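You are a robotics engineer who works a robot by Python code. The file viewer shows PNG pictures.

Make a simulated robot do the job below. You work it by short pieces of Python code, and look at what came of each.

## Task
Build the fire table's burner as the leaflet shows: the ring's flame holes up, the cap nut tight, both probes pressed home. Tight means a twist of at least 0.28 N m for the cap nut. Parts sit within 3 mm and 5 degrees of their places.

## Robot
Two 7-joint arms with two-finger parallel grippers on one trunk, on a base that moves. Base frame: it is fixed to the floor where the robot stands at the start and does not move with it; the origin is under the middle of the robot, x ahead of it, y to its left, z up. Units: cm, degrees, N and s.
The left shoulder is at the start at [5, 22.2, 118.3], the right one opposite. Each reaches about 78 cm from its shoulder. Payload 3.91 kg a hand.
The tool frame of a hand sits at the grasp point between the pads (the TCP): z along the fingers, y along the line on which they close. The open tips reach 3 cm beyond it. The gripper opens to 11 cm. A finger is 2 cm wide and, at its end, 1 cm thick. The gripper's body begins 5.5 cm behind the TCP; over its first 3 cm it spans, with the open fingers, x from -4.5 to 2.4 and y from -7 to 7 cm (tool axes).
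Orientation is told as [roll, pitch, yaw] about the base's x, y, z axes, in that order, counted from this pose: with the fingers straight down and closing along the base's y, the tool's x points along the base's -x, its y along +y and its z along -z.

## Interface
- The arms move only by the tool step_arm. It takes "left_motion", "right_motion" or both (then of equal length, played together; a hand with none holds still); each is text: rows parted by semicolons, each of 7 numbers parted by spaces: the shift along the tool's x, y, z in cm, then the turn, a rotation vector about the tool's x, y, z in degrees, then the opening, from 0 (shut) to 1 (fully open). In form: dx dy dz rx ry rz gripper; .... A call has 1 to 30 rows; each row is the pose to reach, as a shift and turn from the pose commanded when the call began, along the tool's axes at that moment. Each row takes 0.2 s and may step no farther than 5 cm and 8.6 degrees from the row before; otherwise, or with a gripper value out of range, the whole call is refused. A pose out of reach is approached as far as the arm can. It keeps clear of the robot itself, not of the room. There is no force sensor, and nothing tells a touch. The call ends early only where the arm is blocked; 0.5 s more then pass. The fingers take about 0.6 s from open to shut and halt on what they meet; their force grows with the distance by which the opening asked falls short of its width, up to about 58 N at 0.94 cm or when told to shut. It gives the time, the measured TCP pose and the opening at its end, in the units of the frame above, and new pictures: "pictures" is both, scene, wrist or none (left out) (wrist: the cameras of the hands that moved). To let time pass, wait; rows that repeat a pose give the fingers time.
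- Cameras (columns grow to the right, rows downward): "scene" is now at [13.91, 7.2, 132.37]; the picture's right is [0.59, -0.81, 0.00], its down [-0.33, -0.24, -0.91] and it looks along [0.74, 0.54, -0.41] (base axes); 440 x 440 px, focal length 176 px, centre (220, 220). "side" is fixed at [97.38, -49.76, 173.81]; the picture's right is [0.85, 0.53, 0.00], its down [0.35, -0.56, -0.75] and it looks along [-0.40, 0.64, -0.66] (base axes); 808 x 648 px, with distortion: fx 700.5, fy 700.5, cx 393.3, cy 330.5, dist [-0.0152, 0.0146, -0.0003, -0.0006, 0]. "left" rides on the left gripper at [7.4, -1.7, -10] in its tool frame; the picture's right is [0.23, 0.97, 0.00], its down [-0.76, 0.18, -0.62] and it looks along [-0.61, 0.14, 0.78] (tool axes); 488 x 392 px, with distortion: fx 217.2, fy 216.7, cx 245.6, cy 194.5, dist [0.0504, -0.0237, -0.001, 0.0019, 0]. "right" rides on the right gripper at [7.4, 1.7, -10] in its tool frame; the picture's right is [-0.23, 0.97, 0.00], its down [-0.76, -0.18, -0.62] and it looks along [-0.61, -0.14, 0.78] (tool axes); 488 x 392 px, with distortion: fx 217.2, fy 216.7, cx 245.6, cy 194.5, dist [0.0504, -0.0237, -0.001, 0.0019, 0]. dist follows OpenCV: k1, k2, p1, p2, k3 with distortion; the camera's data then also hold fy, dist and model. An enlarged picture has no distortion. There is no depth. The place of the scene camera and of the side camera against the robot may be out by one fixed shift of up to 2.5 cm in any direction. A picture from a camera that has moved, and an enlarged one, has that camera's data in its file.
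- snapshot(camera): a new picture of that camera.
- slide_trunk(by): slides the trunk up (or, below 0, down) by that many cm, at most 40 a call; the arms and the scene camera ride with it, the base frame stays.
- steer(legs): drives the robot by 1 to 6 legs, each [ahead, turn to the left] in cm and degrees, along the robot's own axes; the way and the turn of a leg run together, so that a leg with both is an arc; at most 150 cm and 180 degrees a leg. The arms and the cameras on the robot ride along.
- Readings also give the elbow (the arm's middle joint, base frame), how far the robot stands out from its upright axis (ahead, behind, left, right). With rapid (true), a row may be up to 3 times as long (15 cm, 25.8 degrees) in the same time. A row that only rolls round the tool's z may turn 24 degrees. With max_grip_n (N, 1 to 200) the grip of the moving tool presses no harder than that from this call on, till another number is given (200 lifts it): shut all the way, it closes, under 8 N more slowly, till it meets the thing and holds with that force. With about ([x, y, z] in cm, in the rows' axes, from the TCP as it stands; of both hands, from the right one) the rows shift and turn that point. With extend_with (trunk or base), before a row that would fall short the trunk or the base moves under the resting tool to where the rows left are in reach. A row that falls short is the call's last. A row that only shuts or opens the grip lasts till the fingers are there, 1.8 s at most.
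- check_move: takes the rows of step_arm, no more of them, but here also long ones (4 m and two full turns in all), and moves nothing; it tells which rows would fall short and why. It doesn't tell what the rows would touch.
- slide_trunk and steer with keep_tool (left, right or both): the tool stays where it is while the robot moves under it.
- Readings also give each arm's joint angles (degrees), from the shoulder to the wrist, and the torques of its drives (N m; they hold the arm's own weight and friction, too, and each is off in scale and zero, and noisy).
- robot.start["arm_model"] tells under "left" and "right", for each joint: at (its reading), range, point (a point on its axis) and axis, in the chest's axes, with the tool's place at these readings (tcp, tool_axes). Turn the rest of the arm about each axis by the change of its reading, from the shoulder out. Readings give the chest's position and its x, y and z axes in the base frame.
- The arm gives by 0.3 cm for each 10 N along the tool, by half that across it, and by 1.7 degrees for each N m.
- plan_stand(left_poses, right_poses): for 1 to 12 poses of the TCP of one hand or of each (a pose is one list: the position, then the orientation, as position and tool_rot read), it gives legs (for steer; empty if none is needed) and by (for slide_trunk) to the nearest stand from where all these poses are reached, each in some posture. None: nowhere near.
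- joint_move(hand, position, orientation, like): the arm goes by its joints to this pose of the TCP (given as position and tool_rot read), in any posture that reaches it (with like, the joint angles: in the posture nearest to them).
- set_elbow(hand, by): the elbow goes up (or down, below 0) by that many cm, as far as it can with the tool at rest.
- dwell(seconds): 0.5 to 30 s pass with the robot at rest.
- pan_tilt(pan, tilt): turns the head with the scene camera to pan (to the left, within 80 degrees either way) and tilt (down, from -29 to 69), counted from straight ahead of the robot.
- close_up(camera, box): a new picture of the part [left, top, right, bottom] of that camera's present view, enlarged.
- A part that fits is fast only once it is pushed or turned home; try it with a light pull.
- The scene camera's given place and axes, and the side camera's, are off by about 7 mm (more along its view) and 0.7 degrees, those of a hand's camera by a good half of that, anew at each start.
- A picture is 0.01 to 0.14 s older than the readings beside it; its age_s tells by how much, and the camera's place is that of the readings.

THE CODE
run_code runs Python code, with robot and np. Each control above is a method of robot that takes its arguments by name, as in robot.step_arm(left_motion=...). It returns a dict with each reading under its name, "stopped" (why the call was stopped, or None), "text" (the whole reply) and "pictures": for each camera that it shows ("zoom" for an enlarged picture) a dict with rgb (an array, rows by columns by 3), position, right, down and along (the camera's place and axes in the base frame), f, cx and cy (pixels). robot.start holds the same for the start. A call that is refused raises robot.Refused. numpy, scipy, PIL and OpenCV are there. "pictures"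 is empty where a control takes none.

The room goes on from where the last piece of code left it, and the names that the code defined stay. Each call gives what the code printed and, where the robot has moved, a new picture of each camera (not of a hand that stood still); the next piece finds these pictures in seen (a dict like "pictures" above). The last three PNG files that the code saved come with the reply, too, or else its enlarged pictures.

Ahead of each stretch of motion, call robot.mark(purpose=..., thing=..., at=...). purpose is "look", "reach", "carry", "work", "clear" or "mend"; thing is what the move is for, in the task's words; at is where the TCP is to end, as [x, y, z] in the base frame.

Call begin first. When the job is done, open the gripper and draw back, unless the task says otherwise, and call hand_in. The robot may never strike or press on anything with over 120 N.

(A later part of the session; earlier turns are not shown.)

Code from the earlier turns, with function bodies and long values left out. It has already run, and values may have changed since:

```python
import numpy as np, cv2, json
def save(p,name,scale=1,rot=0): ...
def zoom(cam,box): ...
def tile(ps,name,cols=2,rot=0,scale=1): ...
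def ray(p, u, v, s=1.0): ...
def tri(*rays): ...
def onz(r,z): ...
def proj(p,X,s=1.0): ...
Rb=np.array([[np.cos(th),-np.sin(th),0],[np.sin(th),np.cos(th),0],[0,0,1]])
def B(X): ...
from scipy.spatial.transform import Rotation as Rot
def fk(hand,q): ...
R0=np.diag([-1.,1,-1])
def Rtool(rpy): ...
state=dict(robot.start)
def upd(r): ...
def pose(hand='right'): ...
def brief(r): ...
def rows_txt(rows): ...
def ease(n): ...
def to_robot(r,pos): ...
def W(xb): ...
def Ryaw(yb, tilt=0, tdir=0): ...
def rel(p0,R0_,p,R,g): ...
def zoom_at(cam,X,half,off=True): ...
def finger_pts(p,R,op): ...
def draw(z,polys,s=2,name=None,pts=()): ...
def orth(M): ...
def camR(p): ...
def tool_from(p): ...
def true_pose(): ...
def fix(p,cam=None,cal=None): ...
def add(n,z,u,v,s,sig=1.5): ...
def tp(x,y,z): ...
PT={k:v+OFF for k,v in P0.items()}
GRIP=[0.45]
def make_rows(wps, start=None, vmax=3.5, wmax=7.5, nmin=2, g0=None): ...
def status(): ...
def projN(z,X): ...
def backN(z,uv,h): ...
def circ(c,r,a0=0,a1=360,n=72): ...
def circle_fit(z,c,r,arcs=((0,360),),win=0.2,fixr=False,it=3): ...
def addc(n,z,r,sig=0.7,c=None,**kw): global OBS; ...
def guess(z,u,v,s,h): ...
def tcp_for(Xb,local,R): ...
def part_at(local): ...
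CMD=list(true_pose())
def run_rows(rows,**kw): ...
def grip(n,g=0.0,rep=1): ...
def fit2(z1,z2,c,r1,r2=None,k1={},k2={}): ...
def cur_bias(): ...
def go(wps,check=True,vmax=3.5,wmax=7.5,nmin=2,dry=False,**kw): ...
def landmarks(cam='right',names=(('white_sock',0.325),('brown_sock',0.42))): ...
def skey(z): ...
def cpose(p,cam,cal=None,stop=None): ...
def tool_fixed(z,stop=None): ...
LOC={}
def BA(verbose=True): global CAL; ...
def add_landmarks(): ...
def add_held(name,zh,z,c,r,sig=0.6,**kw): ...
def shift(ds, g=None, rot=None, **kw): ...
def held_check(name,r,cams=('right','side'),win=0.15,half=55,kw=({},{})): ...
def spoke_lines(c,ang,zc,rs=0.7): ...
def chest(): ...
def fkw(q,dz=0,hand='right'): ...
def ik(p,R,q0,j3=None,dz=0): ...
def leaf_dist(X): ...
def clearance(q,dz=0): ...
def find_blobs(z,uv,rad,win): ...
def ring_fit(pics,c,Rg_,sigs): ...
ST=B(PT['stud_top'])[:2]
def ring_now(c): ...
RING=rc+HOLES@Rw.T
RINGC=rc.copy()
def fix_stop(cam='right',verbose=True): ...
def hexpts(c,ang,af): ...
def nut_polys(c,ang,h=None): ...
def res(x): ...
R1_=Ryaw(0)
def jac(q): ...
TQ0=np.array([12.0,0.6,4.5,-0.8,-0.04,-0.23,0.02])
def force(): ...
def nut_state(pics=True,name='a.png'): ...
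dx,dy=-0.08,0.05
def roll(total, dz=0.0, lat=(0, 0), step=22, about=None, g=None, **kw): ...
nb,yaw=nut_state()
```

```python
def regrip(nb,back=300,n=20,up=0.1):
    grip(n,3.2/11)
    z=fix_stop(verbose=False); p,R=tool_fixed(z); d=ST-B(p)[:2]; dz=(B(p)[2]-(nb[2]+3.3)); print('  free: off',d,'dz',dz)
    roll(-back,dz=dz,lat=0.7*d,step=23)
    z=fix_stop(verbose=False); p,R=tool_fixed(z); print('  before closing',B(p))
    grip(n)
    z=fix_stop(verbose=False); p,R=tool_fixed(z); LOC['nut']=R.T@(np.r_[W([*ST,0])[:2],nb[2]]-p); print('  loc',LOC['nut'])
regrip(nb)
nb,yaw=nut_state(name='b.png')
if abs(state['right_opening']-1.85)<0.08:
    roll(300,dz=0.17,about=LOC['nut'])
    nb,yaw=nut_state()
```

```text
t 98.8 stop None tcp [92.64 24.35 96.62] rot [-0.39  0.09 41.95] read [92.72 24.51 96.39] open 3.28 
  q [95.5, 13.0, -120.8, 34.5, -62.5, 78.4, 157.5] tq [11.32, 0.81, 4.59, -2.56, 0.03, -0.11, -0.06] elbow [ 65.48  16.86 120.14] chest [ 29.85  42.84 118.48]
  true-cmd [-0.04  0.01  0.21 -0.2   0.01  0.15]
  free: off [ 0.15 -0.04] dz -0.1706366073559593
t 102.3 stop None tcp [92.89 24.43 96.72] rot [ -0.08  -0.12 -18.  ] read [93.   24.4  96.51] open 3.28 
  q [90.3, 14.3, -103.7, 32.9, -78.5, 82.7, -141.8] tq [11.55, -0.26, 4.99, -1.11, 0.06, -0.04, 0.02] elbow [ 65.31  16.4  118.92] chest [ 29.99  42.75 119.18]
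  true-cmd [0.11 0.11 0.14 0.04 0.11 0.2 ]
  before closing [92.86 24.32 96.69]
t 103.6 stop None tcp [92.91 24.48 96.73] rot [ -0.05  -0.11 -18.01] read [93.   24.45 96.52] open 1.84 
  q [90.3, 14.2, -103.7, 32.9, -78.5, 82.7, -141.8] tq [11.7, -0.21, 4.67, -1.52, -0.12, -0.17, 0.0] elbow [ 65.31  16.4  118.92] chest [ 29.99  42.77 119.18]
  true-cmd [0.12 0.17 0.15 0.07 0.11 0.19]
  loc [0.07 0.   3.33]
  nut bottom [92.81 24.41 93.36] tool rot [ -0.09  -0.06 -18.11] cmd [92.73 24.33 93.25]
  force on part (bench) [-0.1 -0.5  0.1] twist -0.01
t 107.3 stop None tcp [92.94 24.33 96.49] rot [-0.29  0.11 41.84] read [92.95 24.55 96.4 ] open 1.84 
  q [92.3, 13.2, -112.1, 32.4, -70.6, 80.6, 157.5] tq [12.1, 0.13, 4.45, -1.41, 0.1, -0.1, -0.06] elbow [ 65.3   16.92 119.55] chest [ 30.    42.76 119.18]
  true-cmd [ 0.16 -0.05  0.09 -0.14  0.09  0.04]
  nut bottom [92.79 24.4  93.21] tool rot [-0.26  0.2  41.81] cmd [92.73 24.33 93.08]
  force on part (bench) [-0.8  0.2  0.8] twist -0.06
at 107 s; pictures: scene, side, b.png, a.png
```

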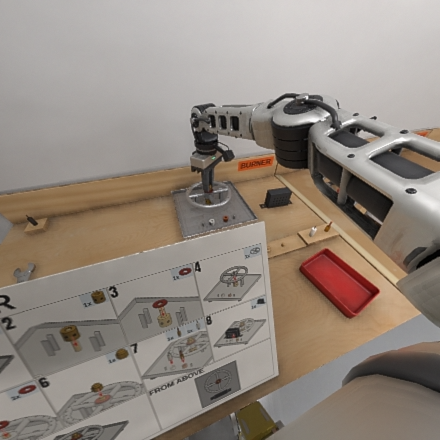

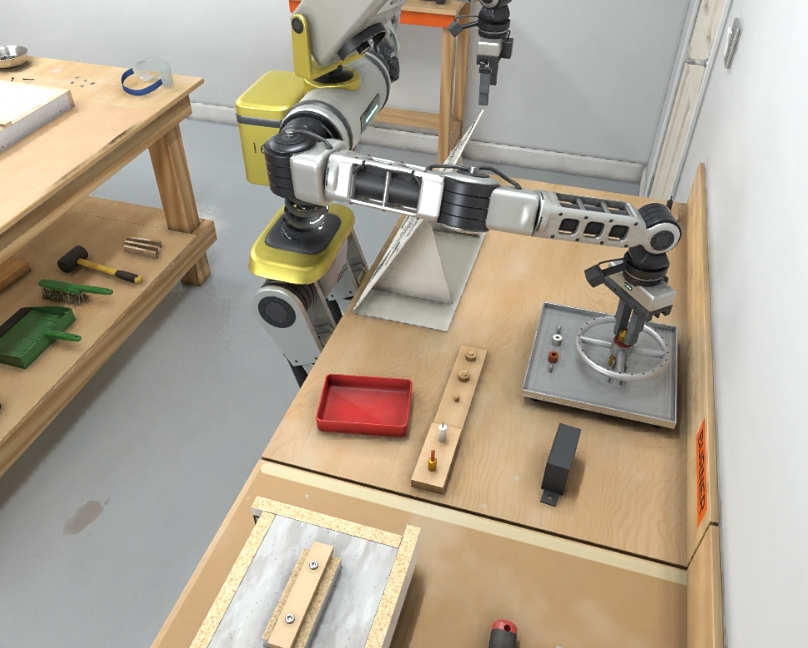

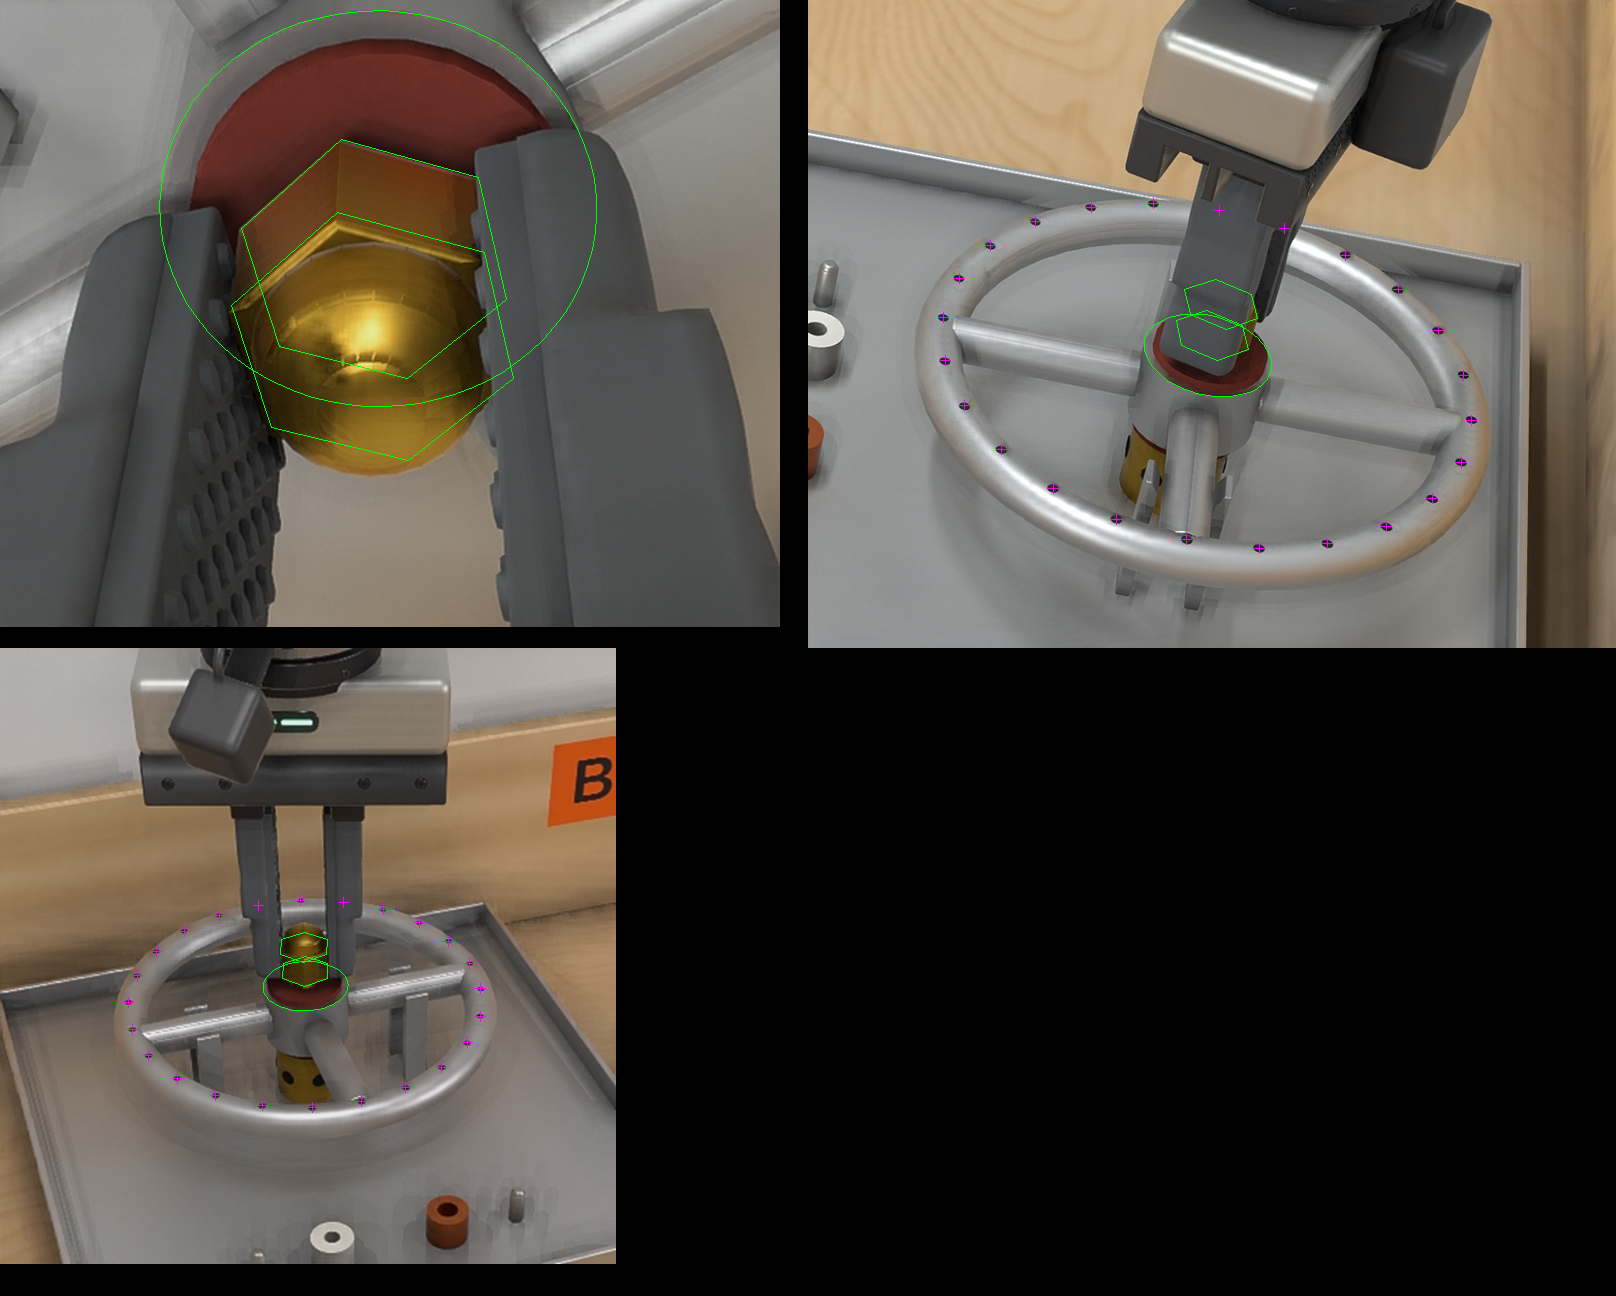

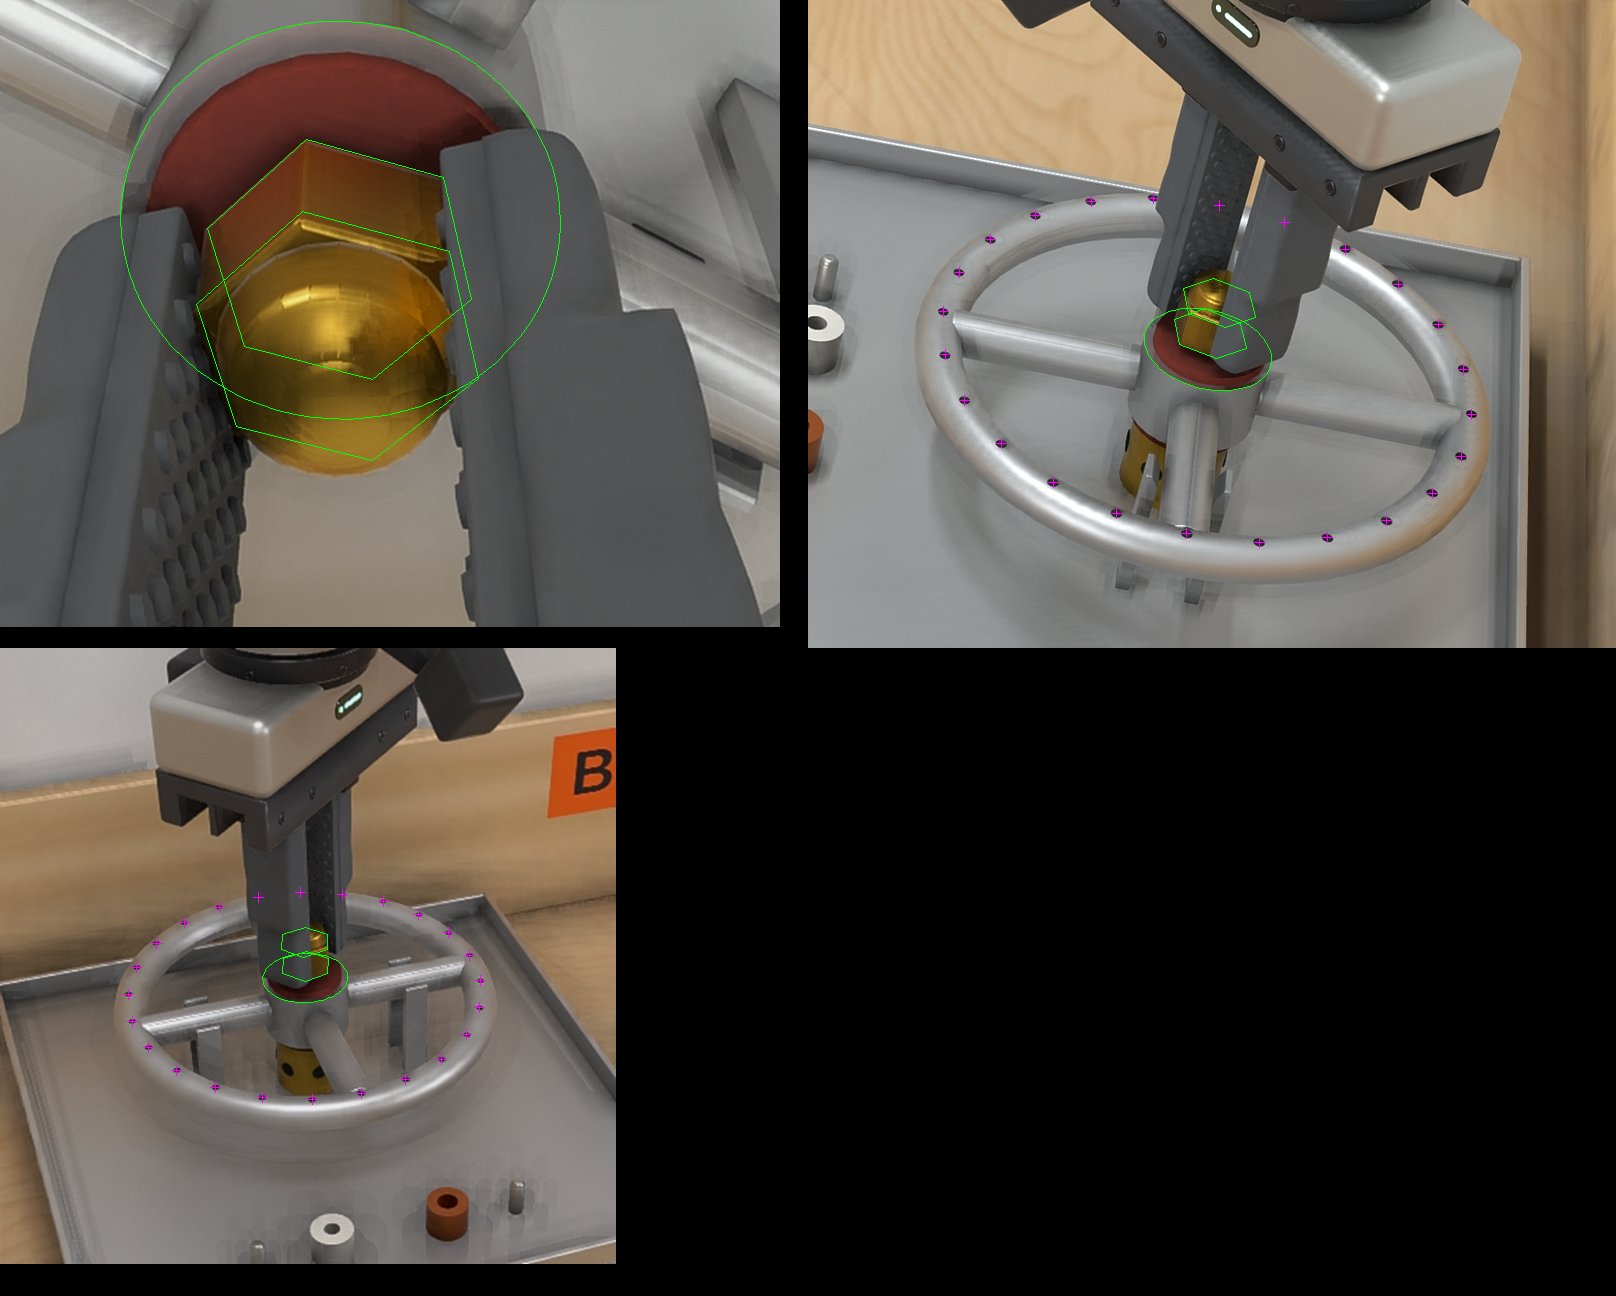

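```python
regrip(nb)
if abs(state['right_opening']-1.85)<0.08:
    roll(300,dz=0.15,about=LOC['nut'])
    nb,yaw=nut_state()
```

```text
t 107.8 stop None tcp [92.94 24.34 96.5 ] rot [-0.28  0.1  41.84] read [92.95 24.55 96.4 ] open 3.23 
  q [92.3, 13.2, -112.0, 32.4, -70.6, 80.6, 157.5] tq [11.6, 0.45, 4.31, -1.59, -0.06, -0.17, -0.06] elbow [ 65.3   16.92 119.55] chest [ 29.99  42.77 119.18]
  true-cmd [ 0.17 -0.03  0.09 -0.13  0.09  0.04]
  free: off [-0.04 -0.05] dz 0.03893607045878866
t 111.3 stop None tcp [92.84 24.49 96.45] rot [ -0.12  -0.09 -18.15] read [92.74 24.47 96.41] open 3.23 
  q [89.3, 14.4, -101.5, 33.2, -80.8, 83.0, -141.4] tq [11.52, 1.03, 4.97, -0.63, 0.07, -0.25, 0.07] elbow [ 65.29  16.23 118.63] chest [ 29.84  42.91 119.38]
  true-cmd [0.08 0.14 0.09 0.01 0.16 0.05]
  before closing [92.78 24.46 96.48]
t 112.6 stop None tcp [92.81 24.46 96.43] rot [ -0.09  -0.07 -18.11] read [92.71 24.45 96.39] open 1.86 
  q [89.3, 14.6, -101.5, 33.5, -80.8, 82.9, -141.4] tq [11.84, 0.52, 4.51, -0.81, 0.03, -0.22, 0.01] elbow [ 65.5   16.29 118.48] chest [ 29.84  42.9  119.38]
  true-cmd [0.06 0.12 0.06 0.04 0.16 0.09]
  loc [-0.06  0.    3.25]
t 116.2 stop None tcp [92.77 24.34 96.27] rot [-0.08  0.08 41.85] read [92.76 24.39 96.24] open 1.82 
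  q [91.4, 13.6, -110.7, 32.7, -72.0, 80.4, 157.8] tq [12.22, 0.95, 4.43, -1.65, -0.12, -0.35, 0.02] elbow [ 65.23  16.64 119.24] chest [ 29.84  42.9  119.43]
  true-cmd [-0.    0.06  0.05  0.04  0.21  0.05]
  nut bottom [92.79 24.4  93.06] tool rot [-0.14  0.16 41.73] cmd [92.82 24.32 92.97]
  force on part (bench) [ 0.8 -0.5  0.3] twist 0.02
at 116 s; pictures: scene, side, a.png
```

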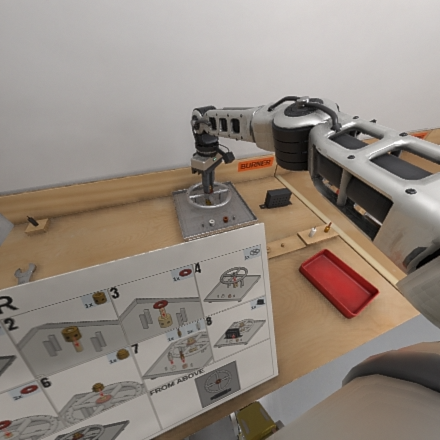

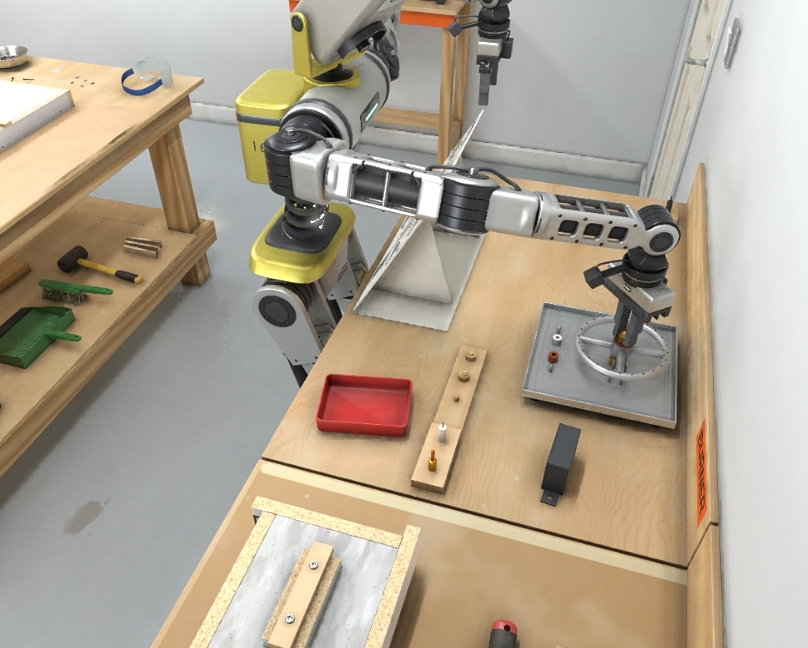

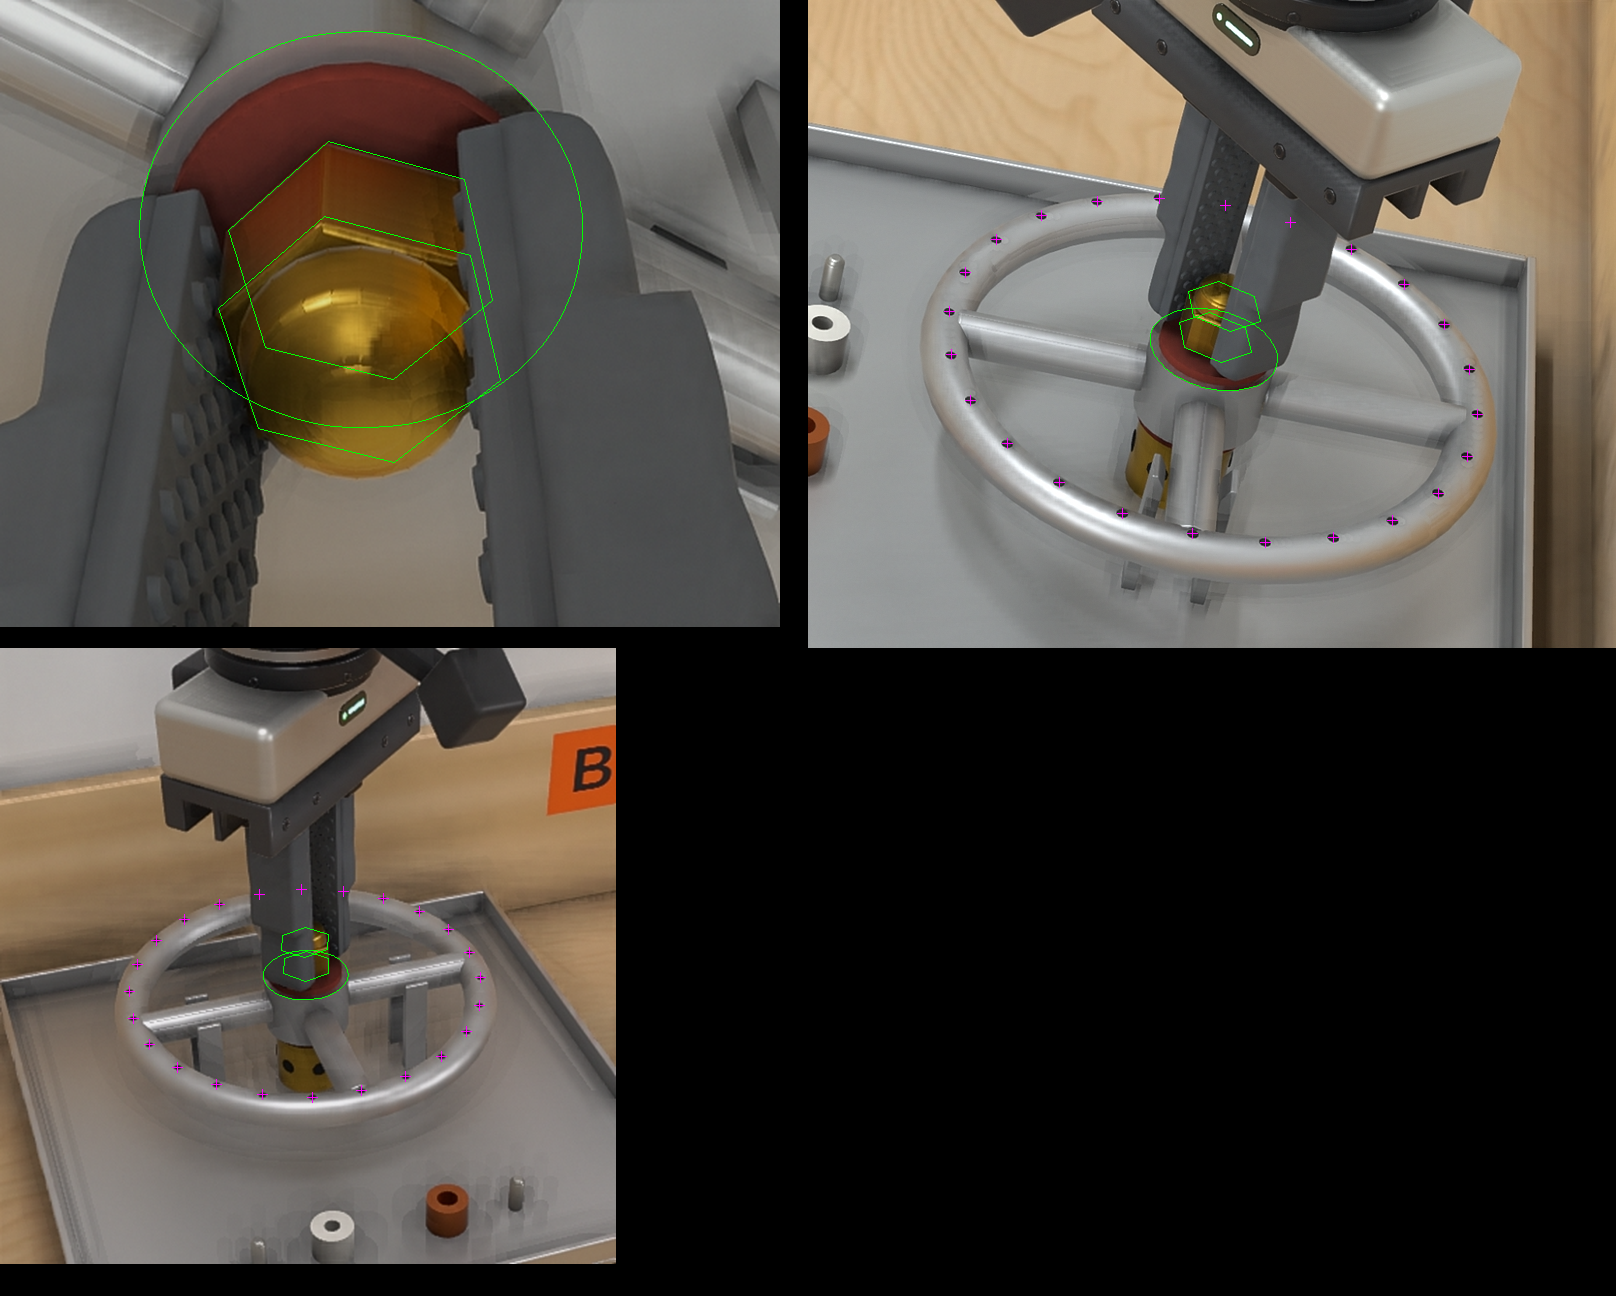

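```python
nb=nb+[0,0,0.03]
regrip(nb)
turned=0
def twist(): return state['right_joint torques'][6]
if abs(state['right_opening']-1.85)<0.08:
    for a in (200,50,25,25):
        roll(a,dz=0.175*a/360,about=LOC['nut']); turned+=a; force()
        if abs(twist())>0.15 or state['right_opening']>1.92: break
    print('turned',turned); nb,yaw=nut_state()
```

```text
t 116.8 stop None tcp [92.95 24.3  96.23] rot [-0.08  0.06 41.77] read [93.05 24.29 96.2 ] open 3.24 
  q [91.3, 13.3, -110.6, 31.9, -72.0, 80.6, 157.4] tq [11.66, -0.39, 4.45, -1.43, -0.02, -0.16, -0.1] elbow [ 65.24  16.85 119.5 ] chest [ 29.84  42.9  119.43]
  true-cmd [ 0.18  0.01  0.02  0.05  0.19 -0.03]
  free: off [-0.04  0.09] dz -0.0741108801534267
t 120.3 stop None tcp [92.68 24.4  96.37] rot [ -0.07  -0.22 -18.03] read [92.76 24.51 96.29] open 3.24 
  q [88.5, 14.9, -98.8, 33.9, -83.4, 83.6, -140.9] tq [11.75, -0.06, 4.79, -0.7, 0.02, -0.21, 0.02] elbow [ 65.53  16.31 118.42] chest [ 29.84  42.91 119.43]
  true-cmd [-0.06  0.06  0.08  0.01  0.01  0.17]
  before closing [92.7  24.46 96.47]
t 121.6 stop None tcp [92.67 24.4  96.37] rot [ -0.03  -0.22 -18.  ] read [92.76 24.5  96.29] open 1.84 
  q [88.5, 14.9, -98.8, 34.0, -83.4, 83.5, -140.9] tq [11.8, 0.39, 5.0, -0.87, 0.02, -0.17, -0.01] elbow [ 65.53  16.31 118.42] chest [ 29.84  42.9  119.43]
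  true-cmd [-0.07  0.05  0.08  0.05  0.    0.2 ]
  loc [-0.11  0.    3.38]
t 124.2 stop None tcp [92.96 24.39 96.29] rot [  0.18   0.26 141.69] read [93.02 24.32 96.29] open 1.85 
  q [91.0, 13.4, -107.8, 31.8, -74.7, 81.7, 57.8] tq [11.0, -0.49, 3.9, -1.09, 0.03, -0.18, 0.07] elbow [ 65.32  16.72 118.74] chest [ 29.77  42.84 118.96]
  true-cmd [ 0.04  0.15  0.09 -0.15  0.11 -0.11]
  force on part (bench) [-0.3  0.1 -1.7] twist 0.06
t 125.3 stop None tcp [92.81 24.29 96.43] rot [ 0.11  0.18 91.78] read [92.81 24.34 96.21] open 1.85 
  q [91.5, 13.2, -111.4, 31.9, -71.3, 80.6, 107.4] tq [11.48, 0.2, 4.31, -1.61, -0.02, -0.25, -0.05] elbow [ 65.41  16.99 119.22] chest [ 29.94  42.8  119.41]
  true-cmd [-0.03  0.09  0.26 -0.04  0.3  -0.02]
  force on part (bench) [ 0.2 -0.1 -0.5] twist -0.05
t 126.2 stop None tcp [92.81 24.21 96.44] rot [ 0.04  0.33 66.84] read [92.77 24.35 96.19] open 1.85 
  q [91.7, 13.1, -112.1, 31.8, -70.6, 80.4, 132.2] tq [12.34, 0.11, 4.8, -1.98, -0.23, -0.53, 0.0] elbow [ 65.35  17.02 119.33] chest [ 29.91  42.82 119.41]
  true-cmd [ 0.01 -0.01  0.28 -0.13  0.37  0.04]
  force on part (bench) [ 1.9 -0.5  0.6] twist -0.01
t 127.3 stop None tcp [92.67 24.32 96.32] rot [-0.21  0.09 41.85] read [92.85 24.37 96.31] open 1.85 
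  q [92.2, 13.7, -113.0, 33.5, -70.0, 79.6, 157.9] tq [11.86, -0.02, 4.41, -2.17, -0.24, -0.13, -0.08] elbow [ 65.29  16.54 119.49] chest [ 29.95  42.8  119.41]
  true-cmd [-0.09  0.08  0.17 -0.07  0.12  0.05]
  force on part (bench) [-0.1 -1.3  0.7] twist -0.08
turned 300
  nut bottom [92.8  24.4  92.94] tool rot [-0.26  0.09 41.75] cmd [92.85 24.3  92.77]
  force on part (bench) [-0.1 -1.3  0.7] twist -0.08
at 127 s; pictures: scene, side, a.png
```

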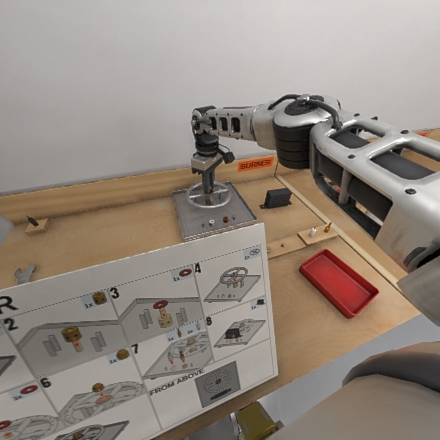

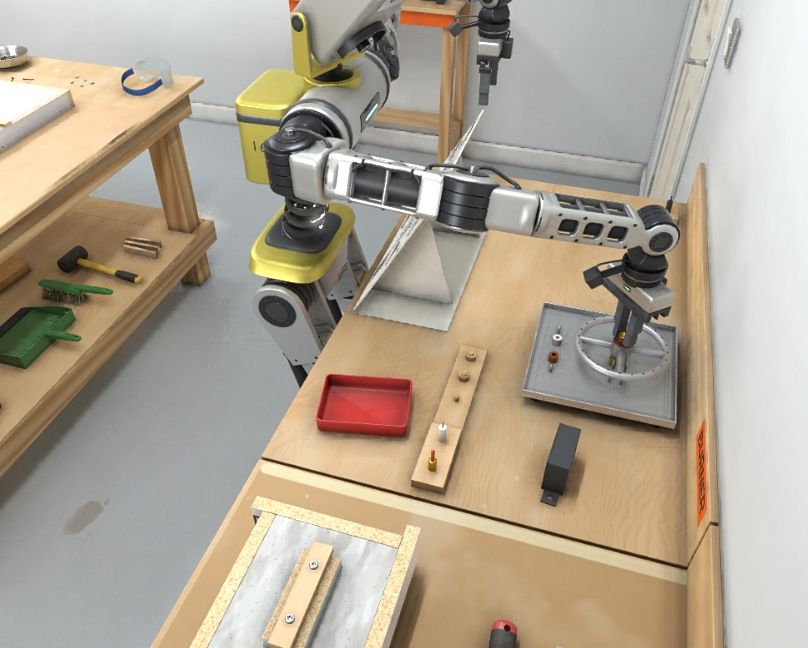

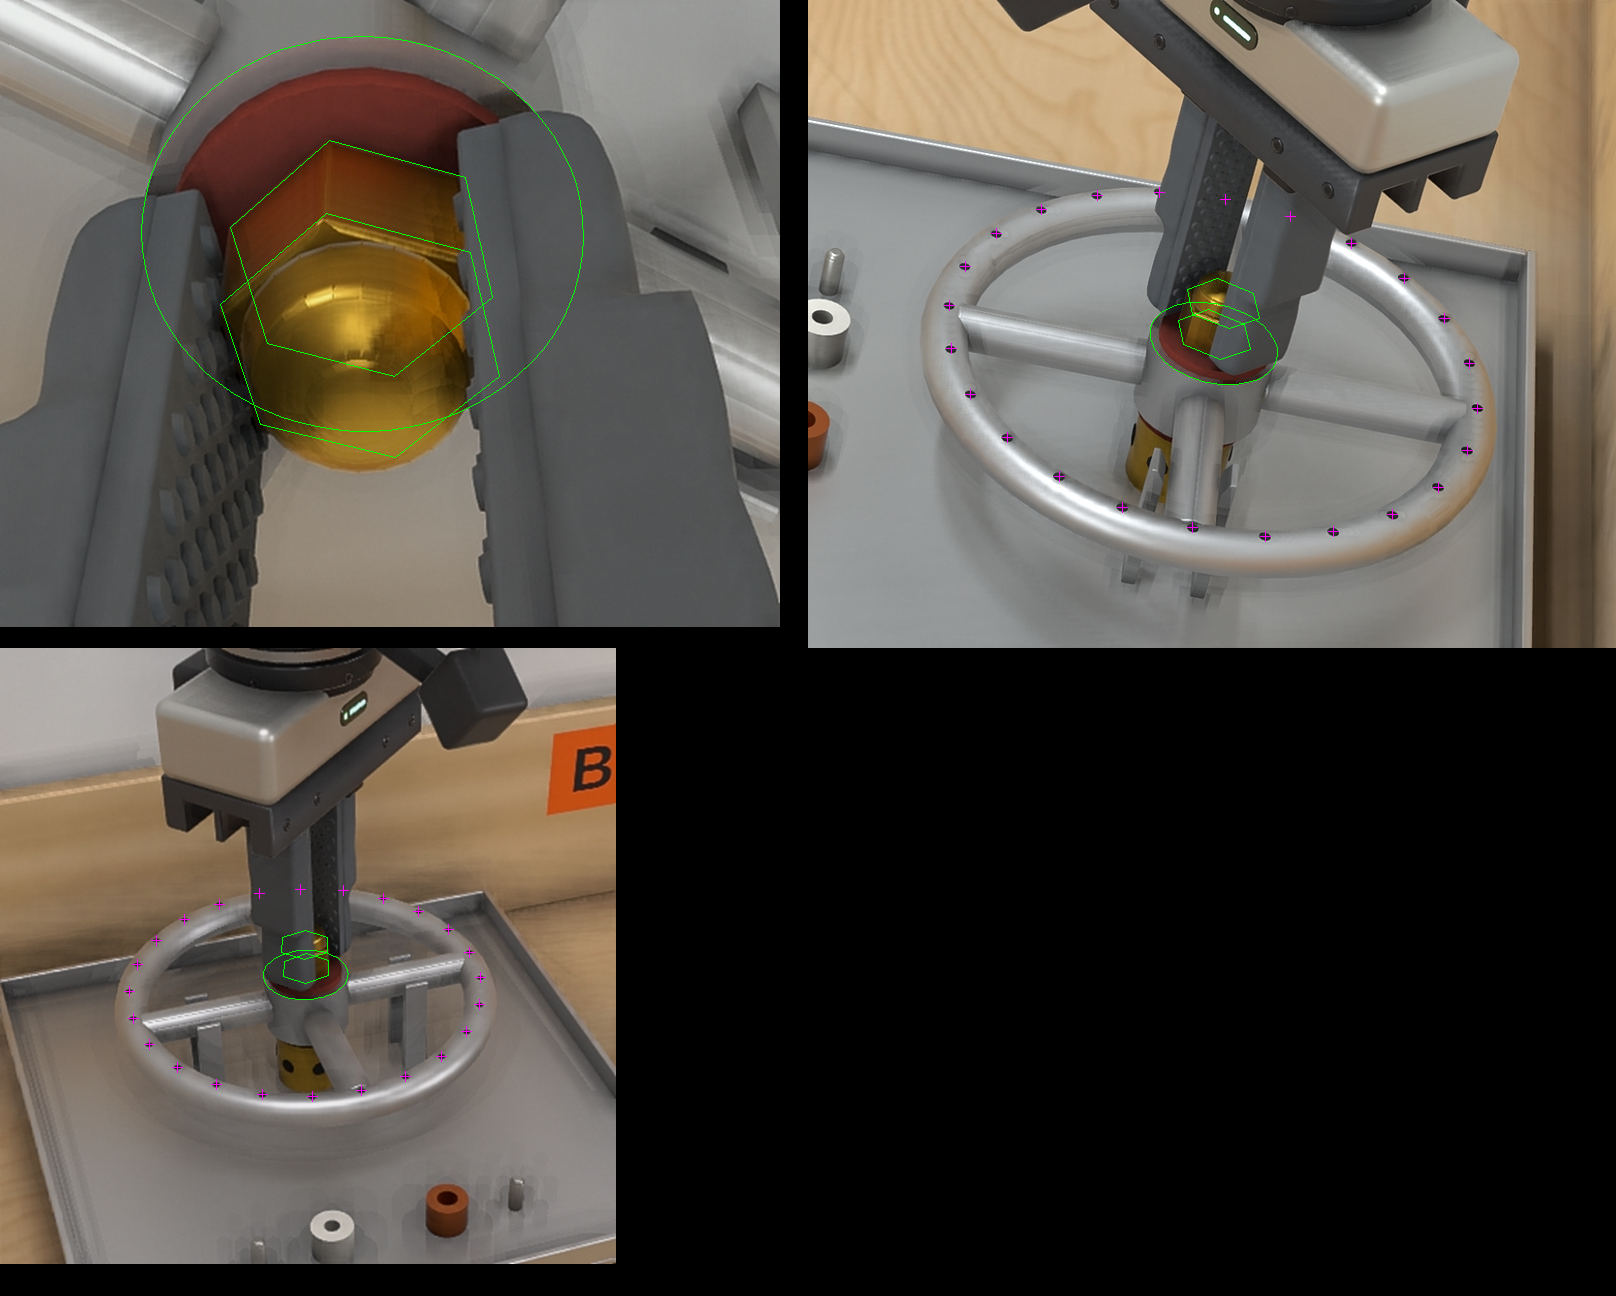

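```python
regrip(nb,n=30)
turned=0
if abs(state['right_opening']-1.85)<0.1:
    for a in (20,)*9:
        roll(a,dz=0.175*a/360,about=LOC['nut']); turned+=a; force()
        if abs(twist())>0.14 or state['right_opening']>1.92: break
    print('turned',turned); nb,yaw=nut_state()
```

```text
t 128.0 stop None tcp [92.66 24.31 96.32] rot [-0.21  0.09 41.85] read [92.84 24.36 96.31] open 3.25 
  q [92.2, 13.7, -113.0, 33.4, -70.0, 79.6, 157.9] tq [11.82, -0.24, 4.51, -1.77, 0.02, -0.18, 0.02] elbow [ 65.29  16.54 119.49] chest [ 29.94  42.81 119.41]
  true-cmd [-0.09  0.07  0.17 -0.07  0.12  0.05]
  free: off [0.09 0.08] dz 0.07679584281299867
t 131.5 stop None tcp [92.85 24.45 96.15] rot [ -0.07  -0.26 -17.81] read [92.91 24.47 96.05] open 3.25 
  q [88.3, 14.0, -99.8, 32.1, -82.4, 83.1, -142.1] tq [11.9, -0.47, 5.02, -0.9, 0.08, -0.24, -0.06] elbow [ 65.35  16.77 118.24] chest [ 29.94  42.81 119.41]
  true-cmd [ 0.03  0.16  0.07  0.01 -0.02  0.39]
  before closing [92.88 24.37 96.18]
t 132.4 stop None tcp [92.83 24.28 96.3 ] rot [ -0.07  -0.2  -18.12] read [92.9  24.36 96.11] open 1.82 
  q [88.4, 14.0, -99.8, 32.1, -82.4, 83.2, -141.8] tq [11.78, -0.17, 4.57, -0.89, -0.08, -0.16, -0.02] elbow [ 65.35  16.77 118.24] chest [ 29.94  42.81 119.41]
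  true-cmd [ 0.   -0.01  0.23  0.02  0.04  0.08]
  loc [0.09 0.01 3.3 ]
t 133.2 stop None tcp [92.89 24.38 96.28] rot [ -0.07  -0.16 -38.11] read [92.89 24.33 96.1 ] open 1.82 
  q [88.4, 13.9, -100.0, 31.8, -82.2, 83.3, -122.1] tq [11.18, 0.22, 4.18, -0.27, 0.15, -0.18, 0.08] elbow [ 65.19  17.06 118.1 ] chest [ 29.92  42.81 119.42]
  true-cmd [ 0.08  0.11  0.22 -0.    0.11  0.09]
  force on part (bench) [-0.6  0.8 -1.5] twist 0.05
t 133.9 stop None tcp [92.85 24.34 96.21] rot [ -0.1   -0.17 -58.25] read [92.87 24.31 96.09] open 1.82 
  q [88.5, 13.9, -100.2, 31.8, -82.0, 83.3, -102.0] tq [11.82, -0.05, 4.62, -0.67, 0.12, -0.23, -0.02] elbow [ 65.18  16.92 118.52] chest [ 29.94  42.8  119.41]
  true-cmd [ 0.07  0.1   0.16 -0.05  0.2  -0.05]
  force on part (bench) [-0.3  0.8 -0.2] twist -0.04
t 134.7 stop None tcp [92.84 24.33 96.25] rot [ -0.17  -0.21 -78.34] read [92.95 24.38 96.17] open 1.82 
  q [90.9, 14.0, -106.2, 32.8, -76.2, 82.2, -81.7] tq [11.17, -0.8, 4.2, -0.47, 0.14, 0.15, -0.07] elbow [ 65.29  16.57 118.47] chest [ 29.92  42.76 118.79]
  true-cmd [ 0.09  0.09  0.21 -0.09  0.33 -0.14]
  force on part (bench) [-2.2  0.3 -0.7] twist -0.09
t 135.4 stop None tcp [92.85 24.15 96.24] rot [ -0.1   -0.25 -98.05] read [92.93 24.38 96.16] open 1.82 
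  q [90.9, 14.0, -106.5, 32.8, -75.9, 82.1, -61.9] tq [11.28, 0.04, 4.22, -0.59, 0.45, 0.24, 0.03] elbow [ 65.4   16.6  118.88] chest [ 29.92  42.77 118.81]
  true-cmd [ 0.13 -0.09  0.2  -0.08  0.34  0.15]
  force on part (bench) [-3.1  1.2 -0.2] twist 0.03
t 136.1 stop None tcp [92.74 24.32 96.1 ] rot [  -0.07   -0.23 -118.13] read [92.9  24.39 96.15] open 1.82 
  q [91.0, 14.0, -106.9, 32.9, -75.5, 82.0, -42.0] tq [11.03, 0.34, 4.0, -0.73, 0.39, 0.3, 0.09] elbow [ 65.4   16.6  118.88] chest [ 29.92  42.77 118.81]
  true-cmd [ 0.05  0.06  0.08 -0.02  0.37  0.07]
  force on part (bench) [-3.2  0.7 -0.6] twist 0.09
t 137.0 stop None tcp [92.81 24.35 96.17] rot [   0.24    0.09 -138.35] read [92.82 24.38 96.09] open 1.82 
  q [91.3, 14.5, -107.4, 34.1, -75.3, 81.4, -21.1] tq [10.91, -1.3, 4.5, -1.03, 0.27, 0.3, 0.1] elbow [ 65.47  16.48 118.92] chest [ 29.91  42.79 118.81]
  true-cmd [ 0.14  0.08  0.16  0.03 -0.03 -0.15]
  force on part (bench) [-3.1  0.5 -0.2] twist 0.09
t 137.7 stop None tcp [92.78 24.24 96.32] rot [   0.23   -0.01 -157.94] read [92.81 24.41 96.08] open 1.82 
  q [91.4, 14.5, -107.8, 34.2, -74.9, 81.3, -1.4] tq [11.02, -0.57, 4.27, -0.96, 0.42, 0.35, 0.09] elbow [ 65.01  16.26 118.8 ] chest [ 29.92  42.78 118.81]
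  true-cmd [ 0.13 -0.06  0.32 -0.07  0.12  0.26]
  force on part (bench) [-3.6  0.9 -0.1] twist 0.09
t 138.6 stop None tcp [92.84 24.43 96.22] rot [   0.29    0.03 -177.93] read [92.8  24.44 96.07] open 1.82 
  q [91.4, 14.1, -108.3, 33.6, -74.4, 81.3, 18.3] tq [11.17, -0.16, 4.43, -1.3, 0.12, 0.1, 0.06] elbow [ 65.29  16.58 118.52] chest [ 29.88  42.78 118.81]
  true-cmd [ 0.19  0.1   0.23 -0.14  0.16  0.27]
  force on part (bench) [-1.8  0.  -0.3] twist 0.06
t 139.3 stop None tcp [92.79 24.38 96.21] rot [  0.22   0.05 162.38] read [92.73 24.44 96.15] open 1.82 
  q [91.4, 13.8, -108.7, 33.1, -74.0, 81.4, 37.8] tq [11.07, 0.71, 3.77, -0.83, 0.09, -0.13, 0.29] elbow [ 65.39  16.49 118.67] chest [ 29.87  42.79 118.81]
  true-cmd [ 0.13  0.02  0.23 -0.08  0.23  0.58]
  force on part (bench) [-0.6  0.1 -1.8] twist 0.27
turned 180
  nut bottom [92.83 24.37 92.87] tool rot [  0.2    0.22 163.17] cmd [92.75 24.32 92.68]
  force on part (bench) [-0.6  0.1 -1.8] twist 0.27
at 139 s; pictures: scene, right, side, a.png
```

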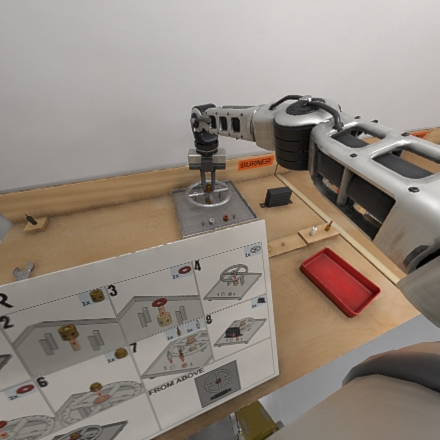

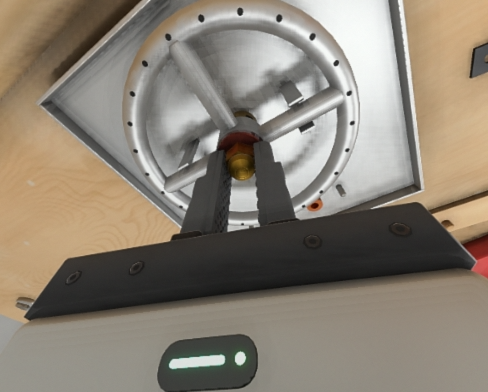

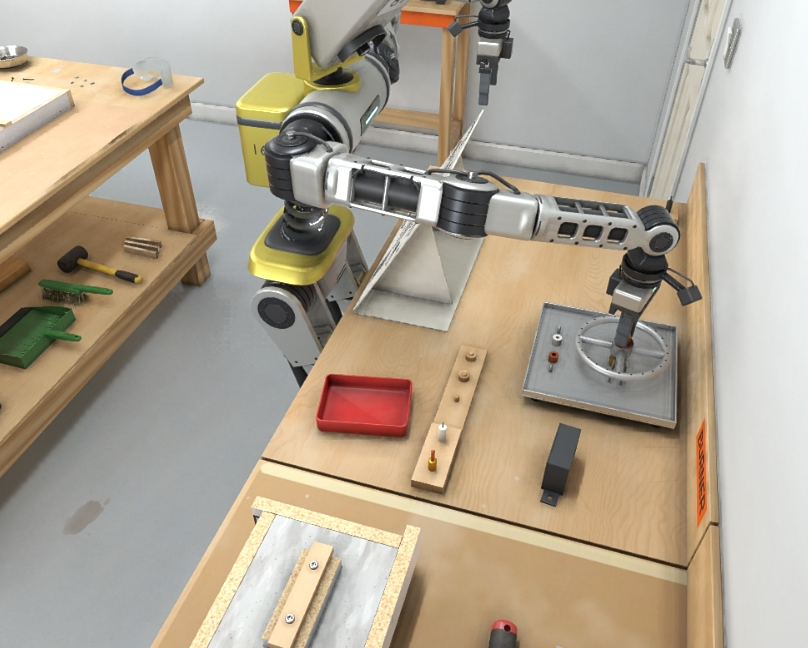

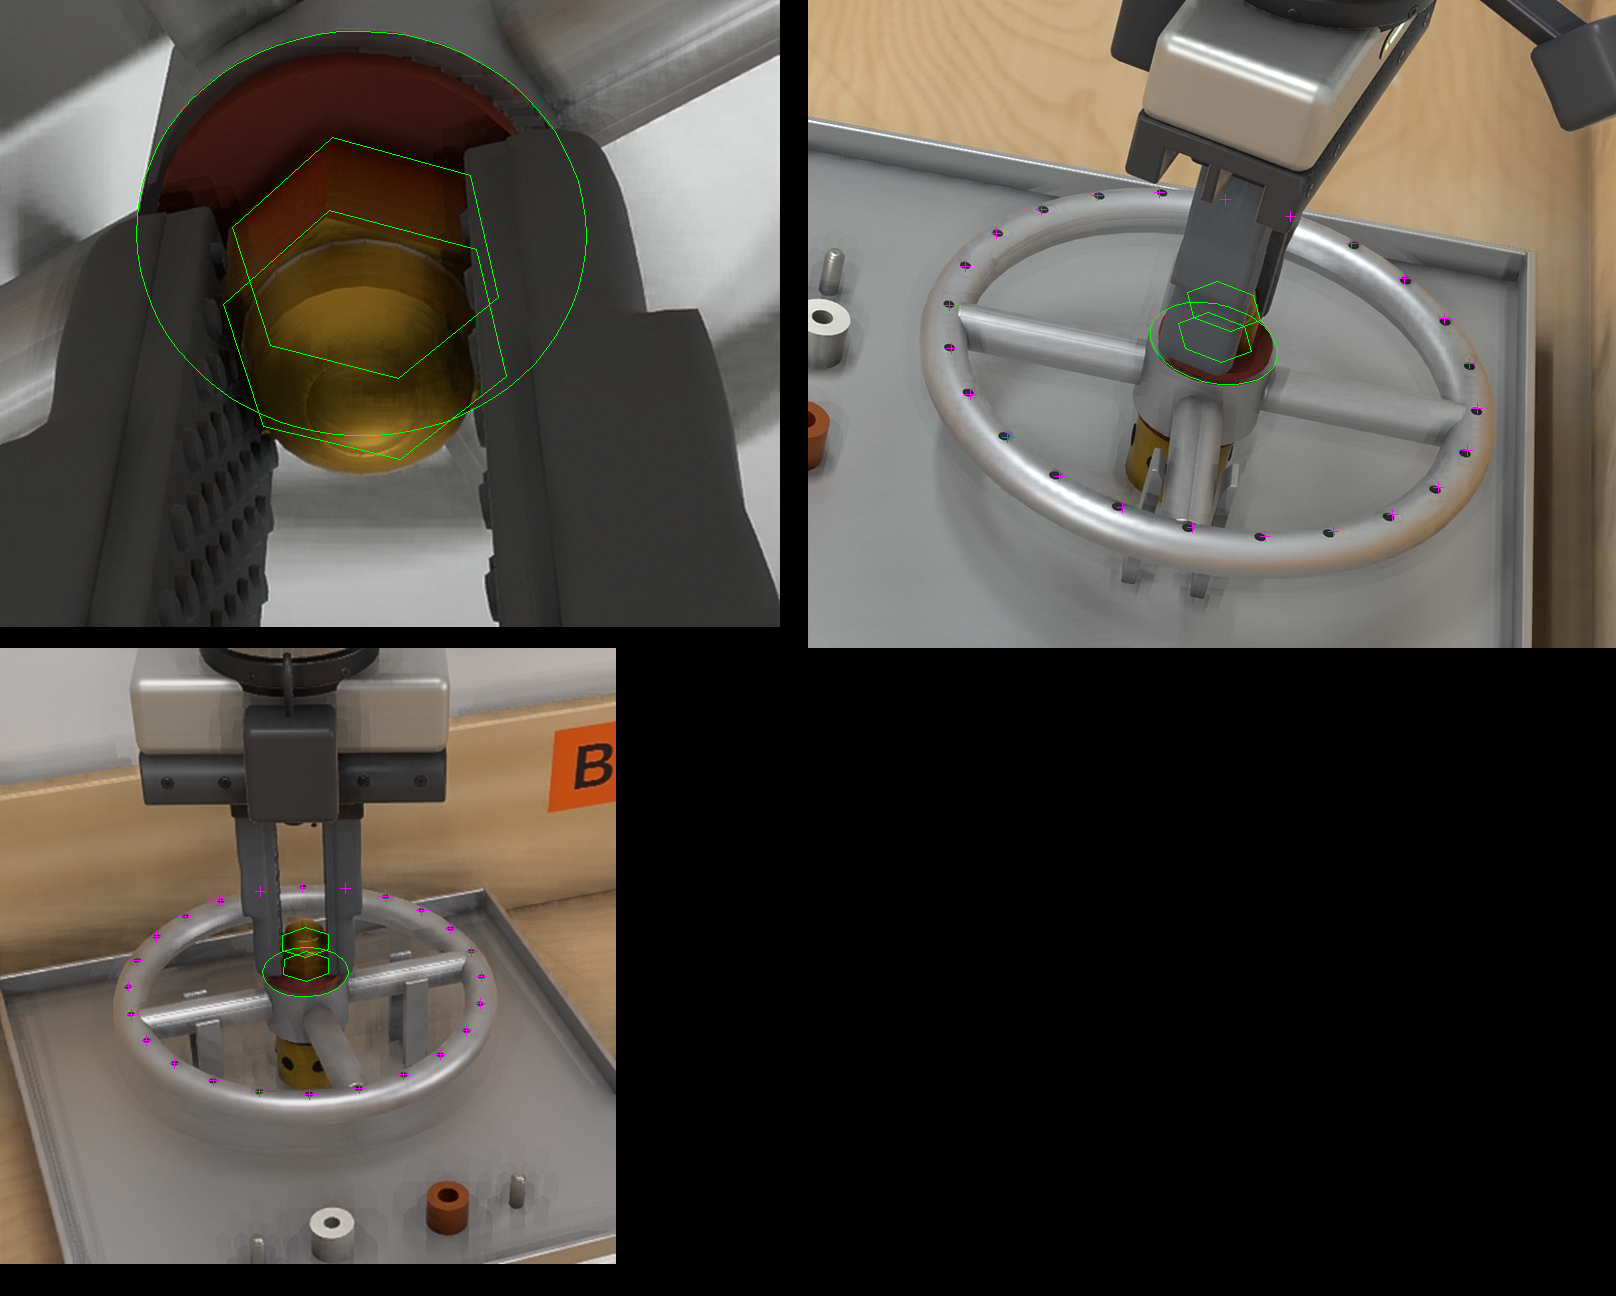

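```python
def pan_check():
    z=zoom_at('side',W([81.8,24.4,88.7]),68); o=[]
    for n,r_ in (('white_sock',0.325),('brown_sock',0.42)):
        c,rr,e,uv=circle_fit(z,PT[n],r_,win=0.3); o.append(B(c-PT[n])[:2]); 
    print('  sockets moved',o); return np.array(o)
pan_check()
for i in range(4):
    roll(5,about=LOC['nut']); force(); m=pan_check()
    if twist()>0.52 or state['right_opening']>1.95 or np.abs(m).max()>0.15: break
```

```text
sockets moved [array([-0., -0.]), array([-0.01,  0.  ])]
t 139.9 stop None tcp [92.75 24.37 96.1 ] rot [  0.27   0.18 157.33] read [92.73 24.45 96.15] open 1.82 
  q [91.6, 14.2, -108.9, 33.9, -73.9, 81.2, 43.2] tq [11.49, 0.51, 4.07, -1.04, 0.36, 0.28, 0.36] elbow [ 65.22  16.69 118.91] chest [ 29.92  42.77 118.81]
  true-cmd [ 0.09 -0.01  0.12 -0.17  0.14  0.53]
  force on part (bench) [-3.   0.5  0.1] twist 0.36
  sockets moved [array([ 0., -0.]), array([-0.01,  0.  ])]
t 140.5 stop None tcp [92.69 24.5  96.24] rot [  0.16   0.35 152.32] read [92.72 24.46 96.15] open 1.82 
  q [91.7, 14.3, -109.0, 34.3, -73.9, 80.9, 48.4] tq [11.36, 0.67, 4.01, -1.13, 0.4, 0.22, 0.33] elbow [ 65.31  16.35 119.16] chest [ 29.92  42.79 118.81]
  true-cmd [ 0.02  0.12  0.26 -0.16 -0.03  0.52]
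  force on part (bench) [-2.8  0.6 -0.2] twist 0.34
  sockets moved [array([-0., -0.]), array([-0.01,  0.  ])]
t 141.1 stop None tcp [92.7  24.51 96.14] rot [  0.09   0.18 147.49] read [92.73 24.46 96.15] open 1.81 
  q [91.7, 14.1, -109.1, 33.8, -73.7, 81.0, 52.9] tq [11.02, -0.02, 4.7, -1.19, 0.42, 0.24, 0.37] elbow [ 65.2   16.48 119.12] chest [ 29.89  42.78 118.81]
  true-cmd [ 0.03  0.13  0.16 -0.02  0.1   0.69]
  force on part (bench) [-3.  1. -0.] twist 0.37
  sockets moved [array([-0., -0.]), array([-0.01,  0.  ])]
t 141.8 stop None tcp [92.73 24.6  96.12] rot [  0.11   0.33 142.53] read [92.73 24.47 96.15] open 1.81 
  q [91.8, 14.4, -109.3, 34.4, -73.7, 80.8, 58.3] tq [11.38, 0.74, 4.39, -0.97, 0.41, 0.31, 0.38] elbow [ 65.47  16.24 118.72] chest [ 29.92  42.77 118.81]
  true-cmd [ 0.06  0.21  0.14 -0.14  0.01  0.73]
  force on part (bench) [-3.3  0.7  0.3] twist 0.38
  sockets moved [array([-0., -0.]), array([-0.01,  0.  ])]
at 142 s; pictures: scene, right, side, 644_zoom.png, 649_zoom.png, 654_zoom.png
```

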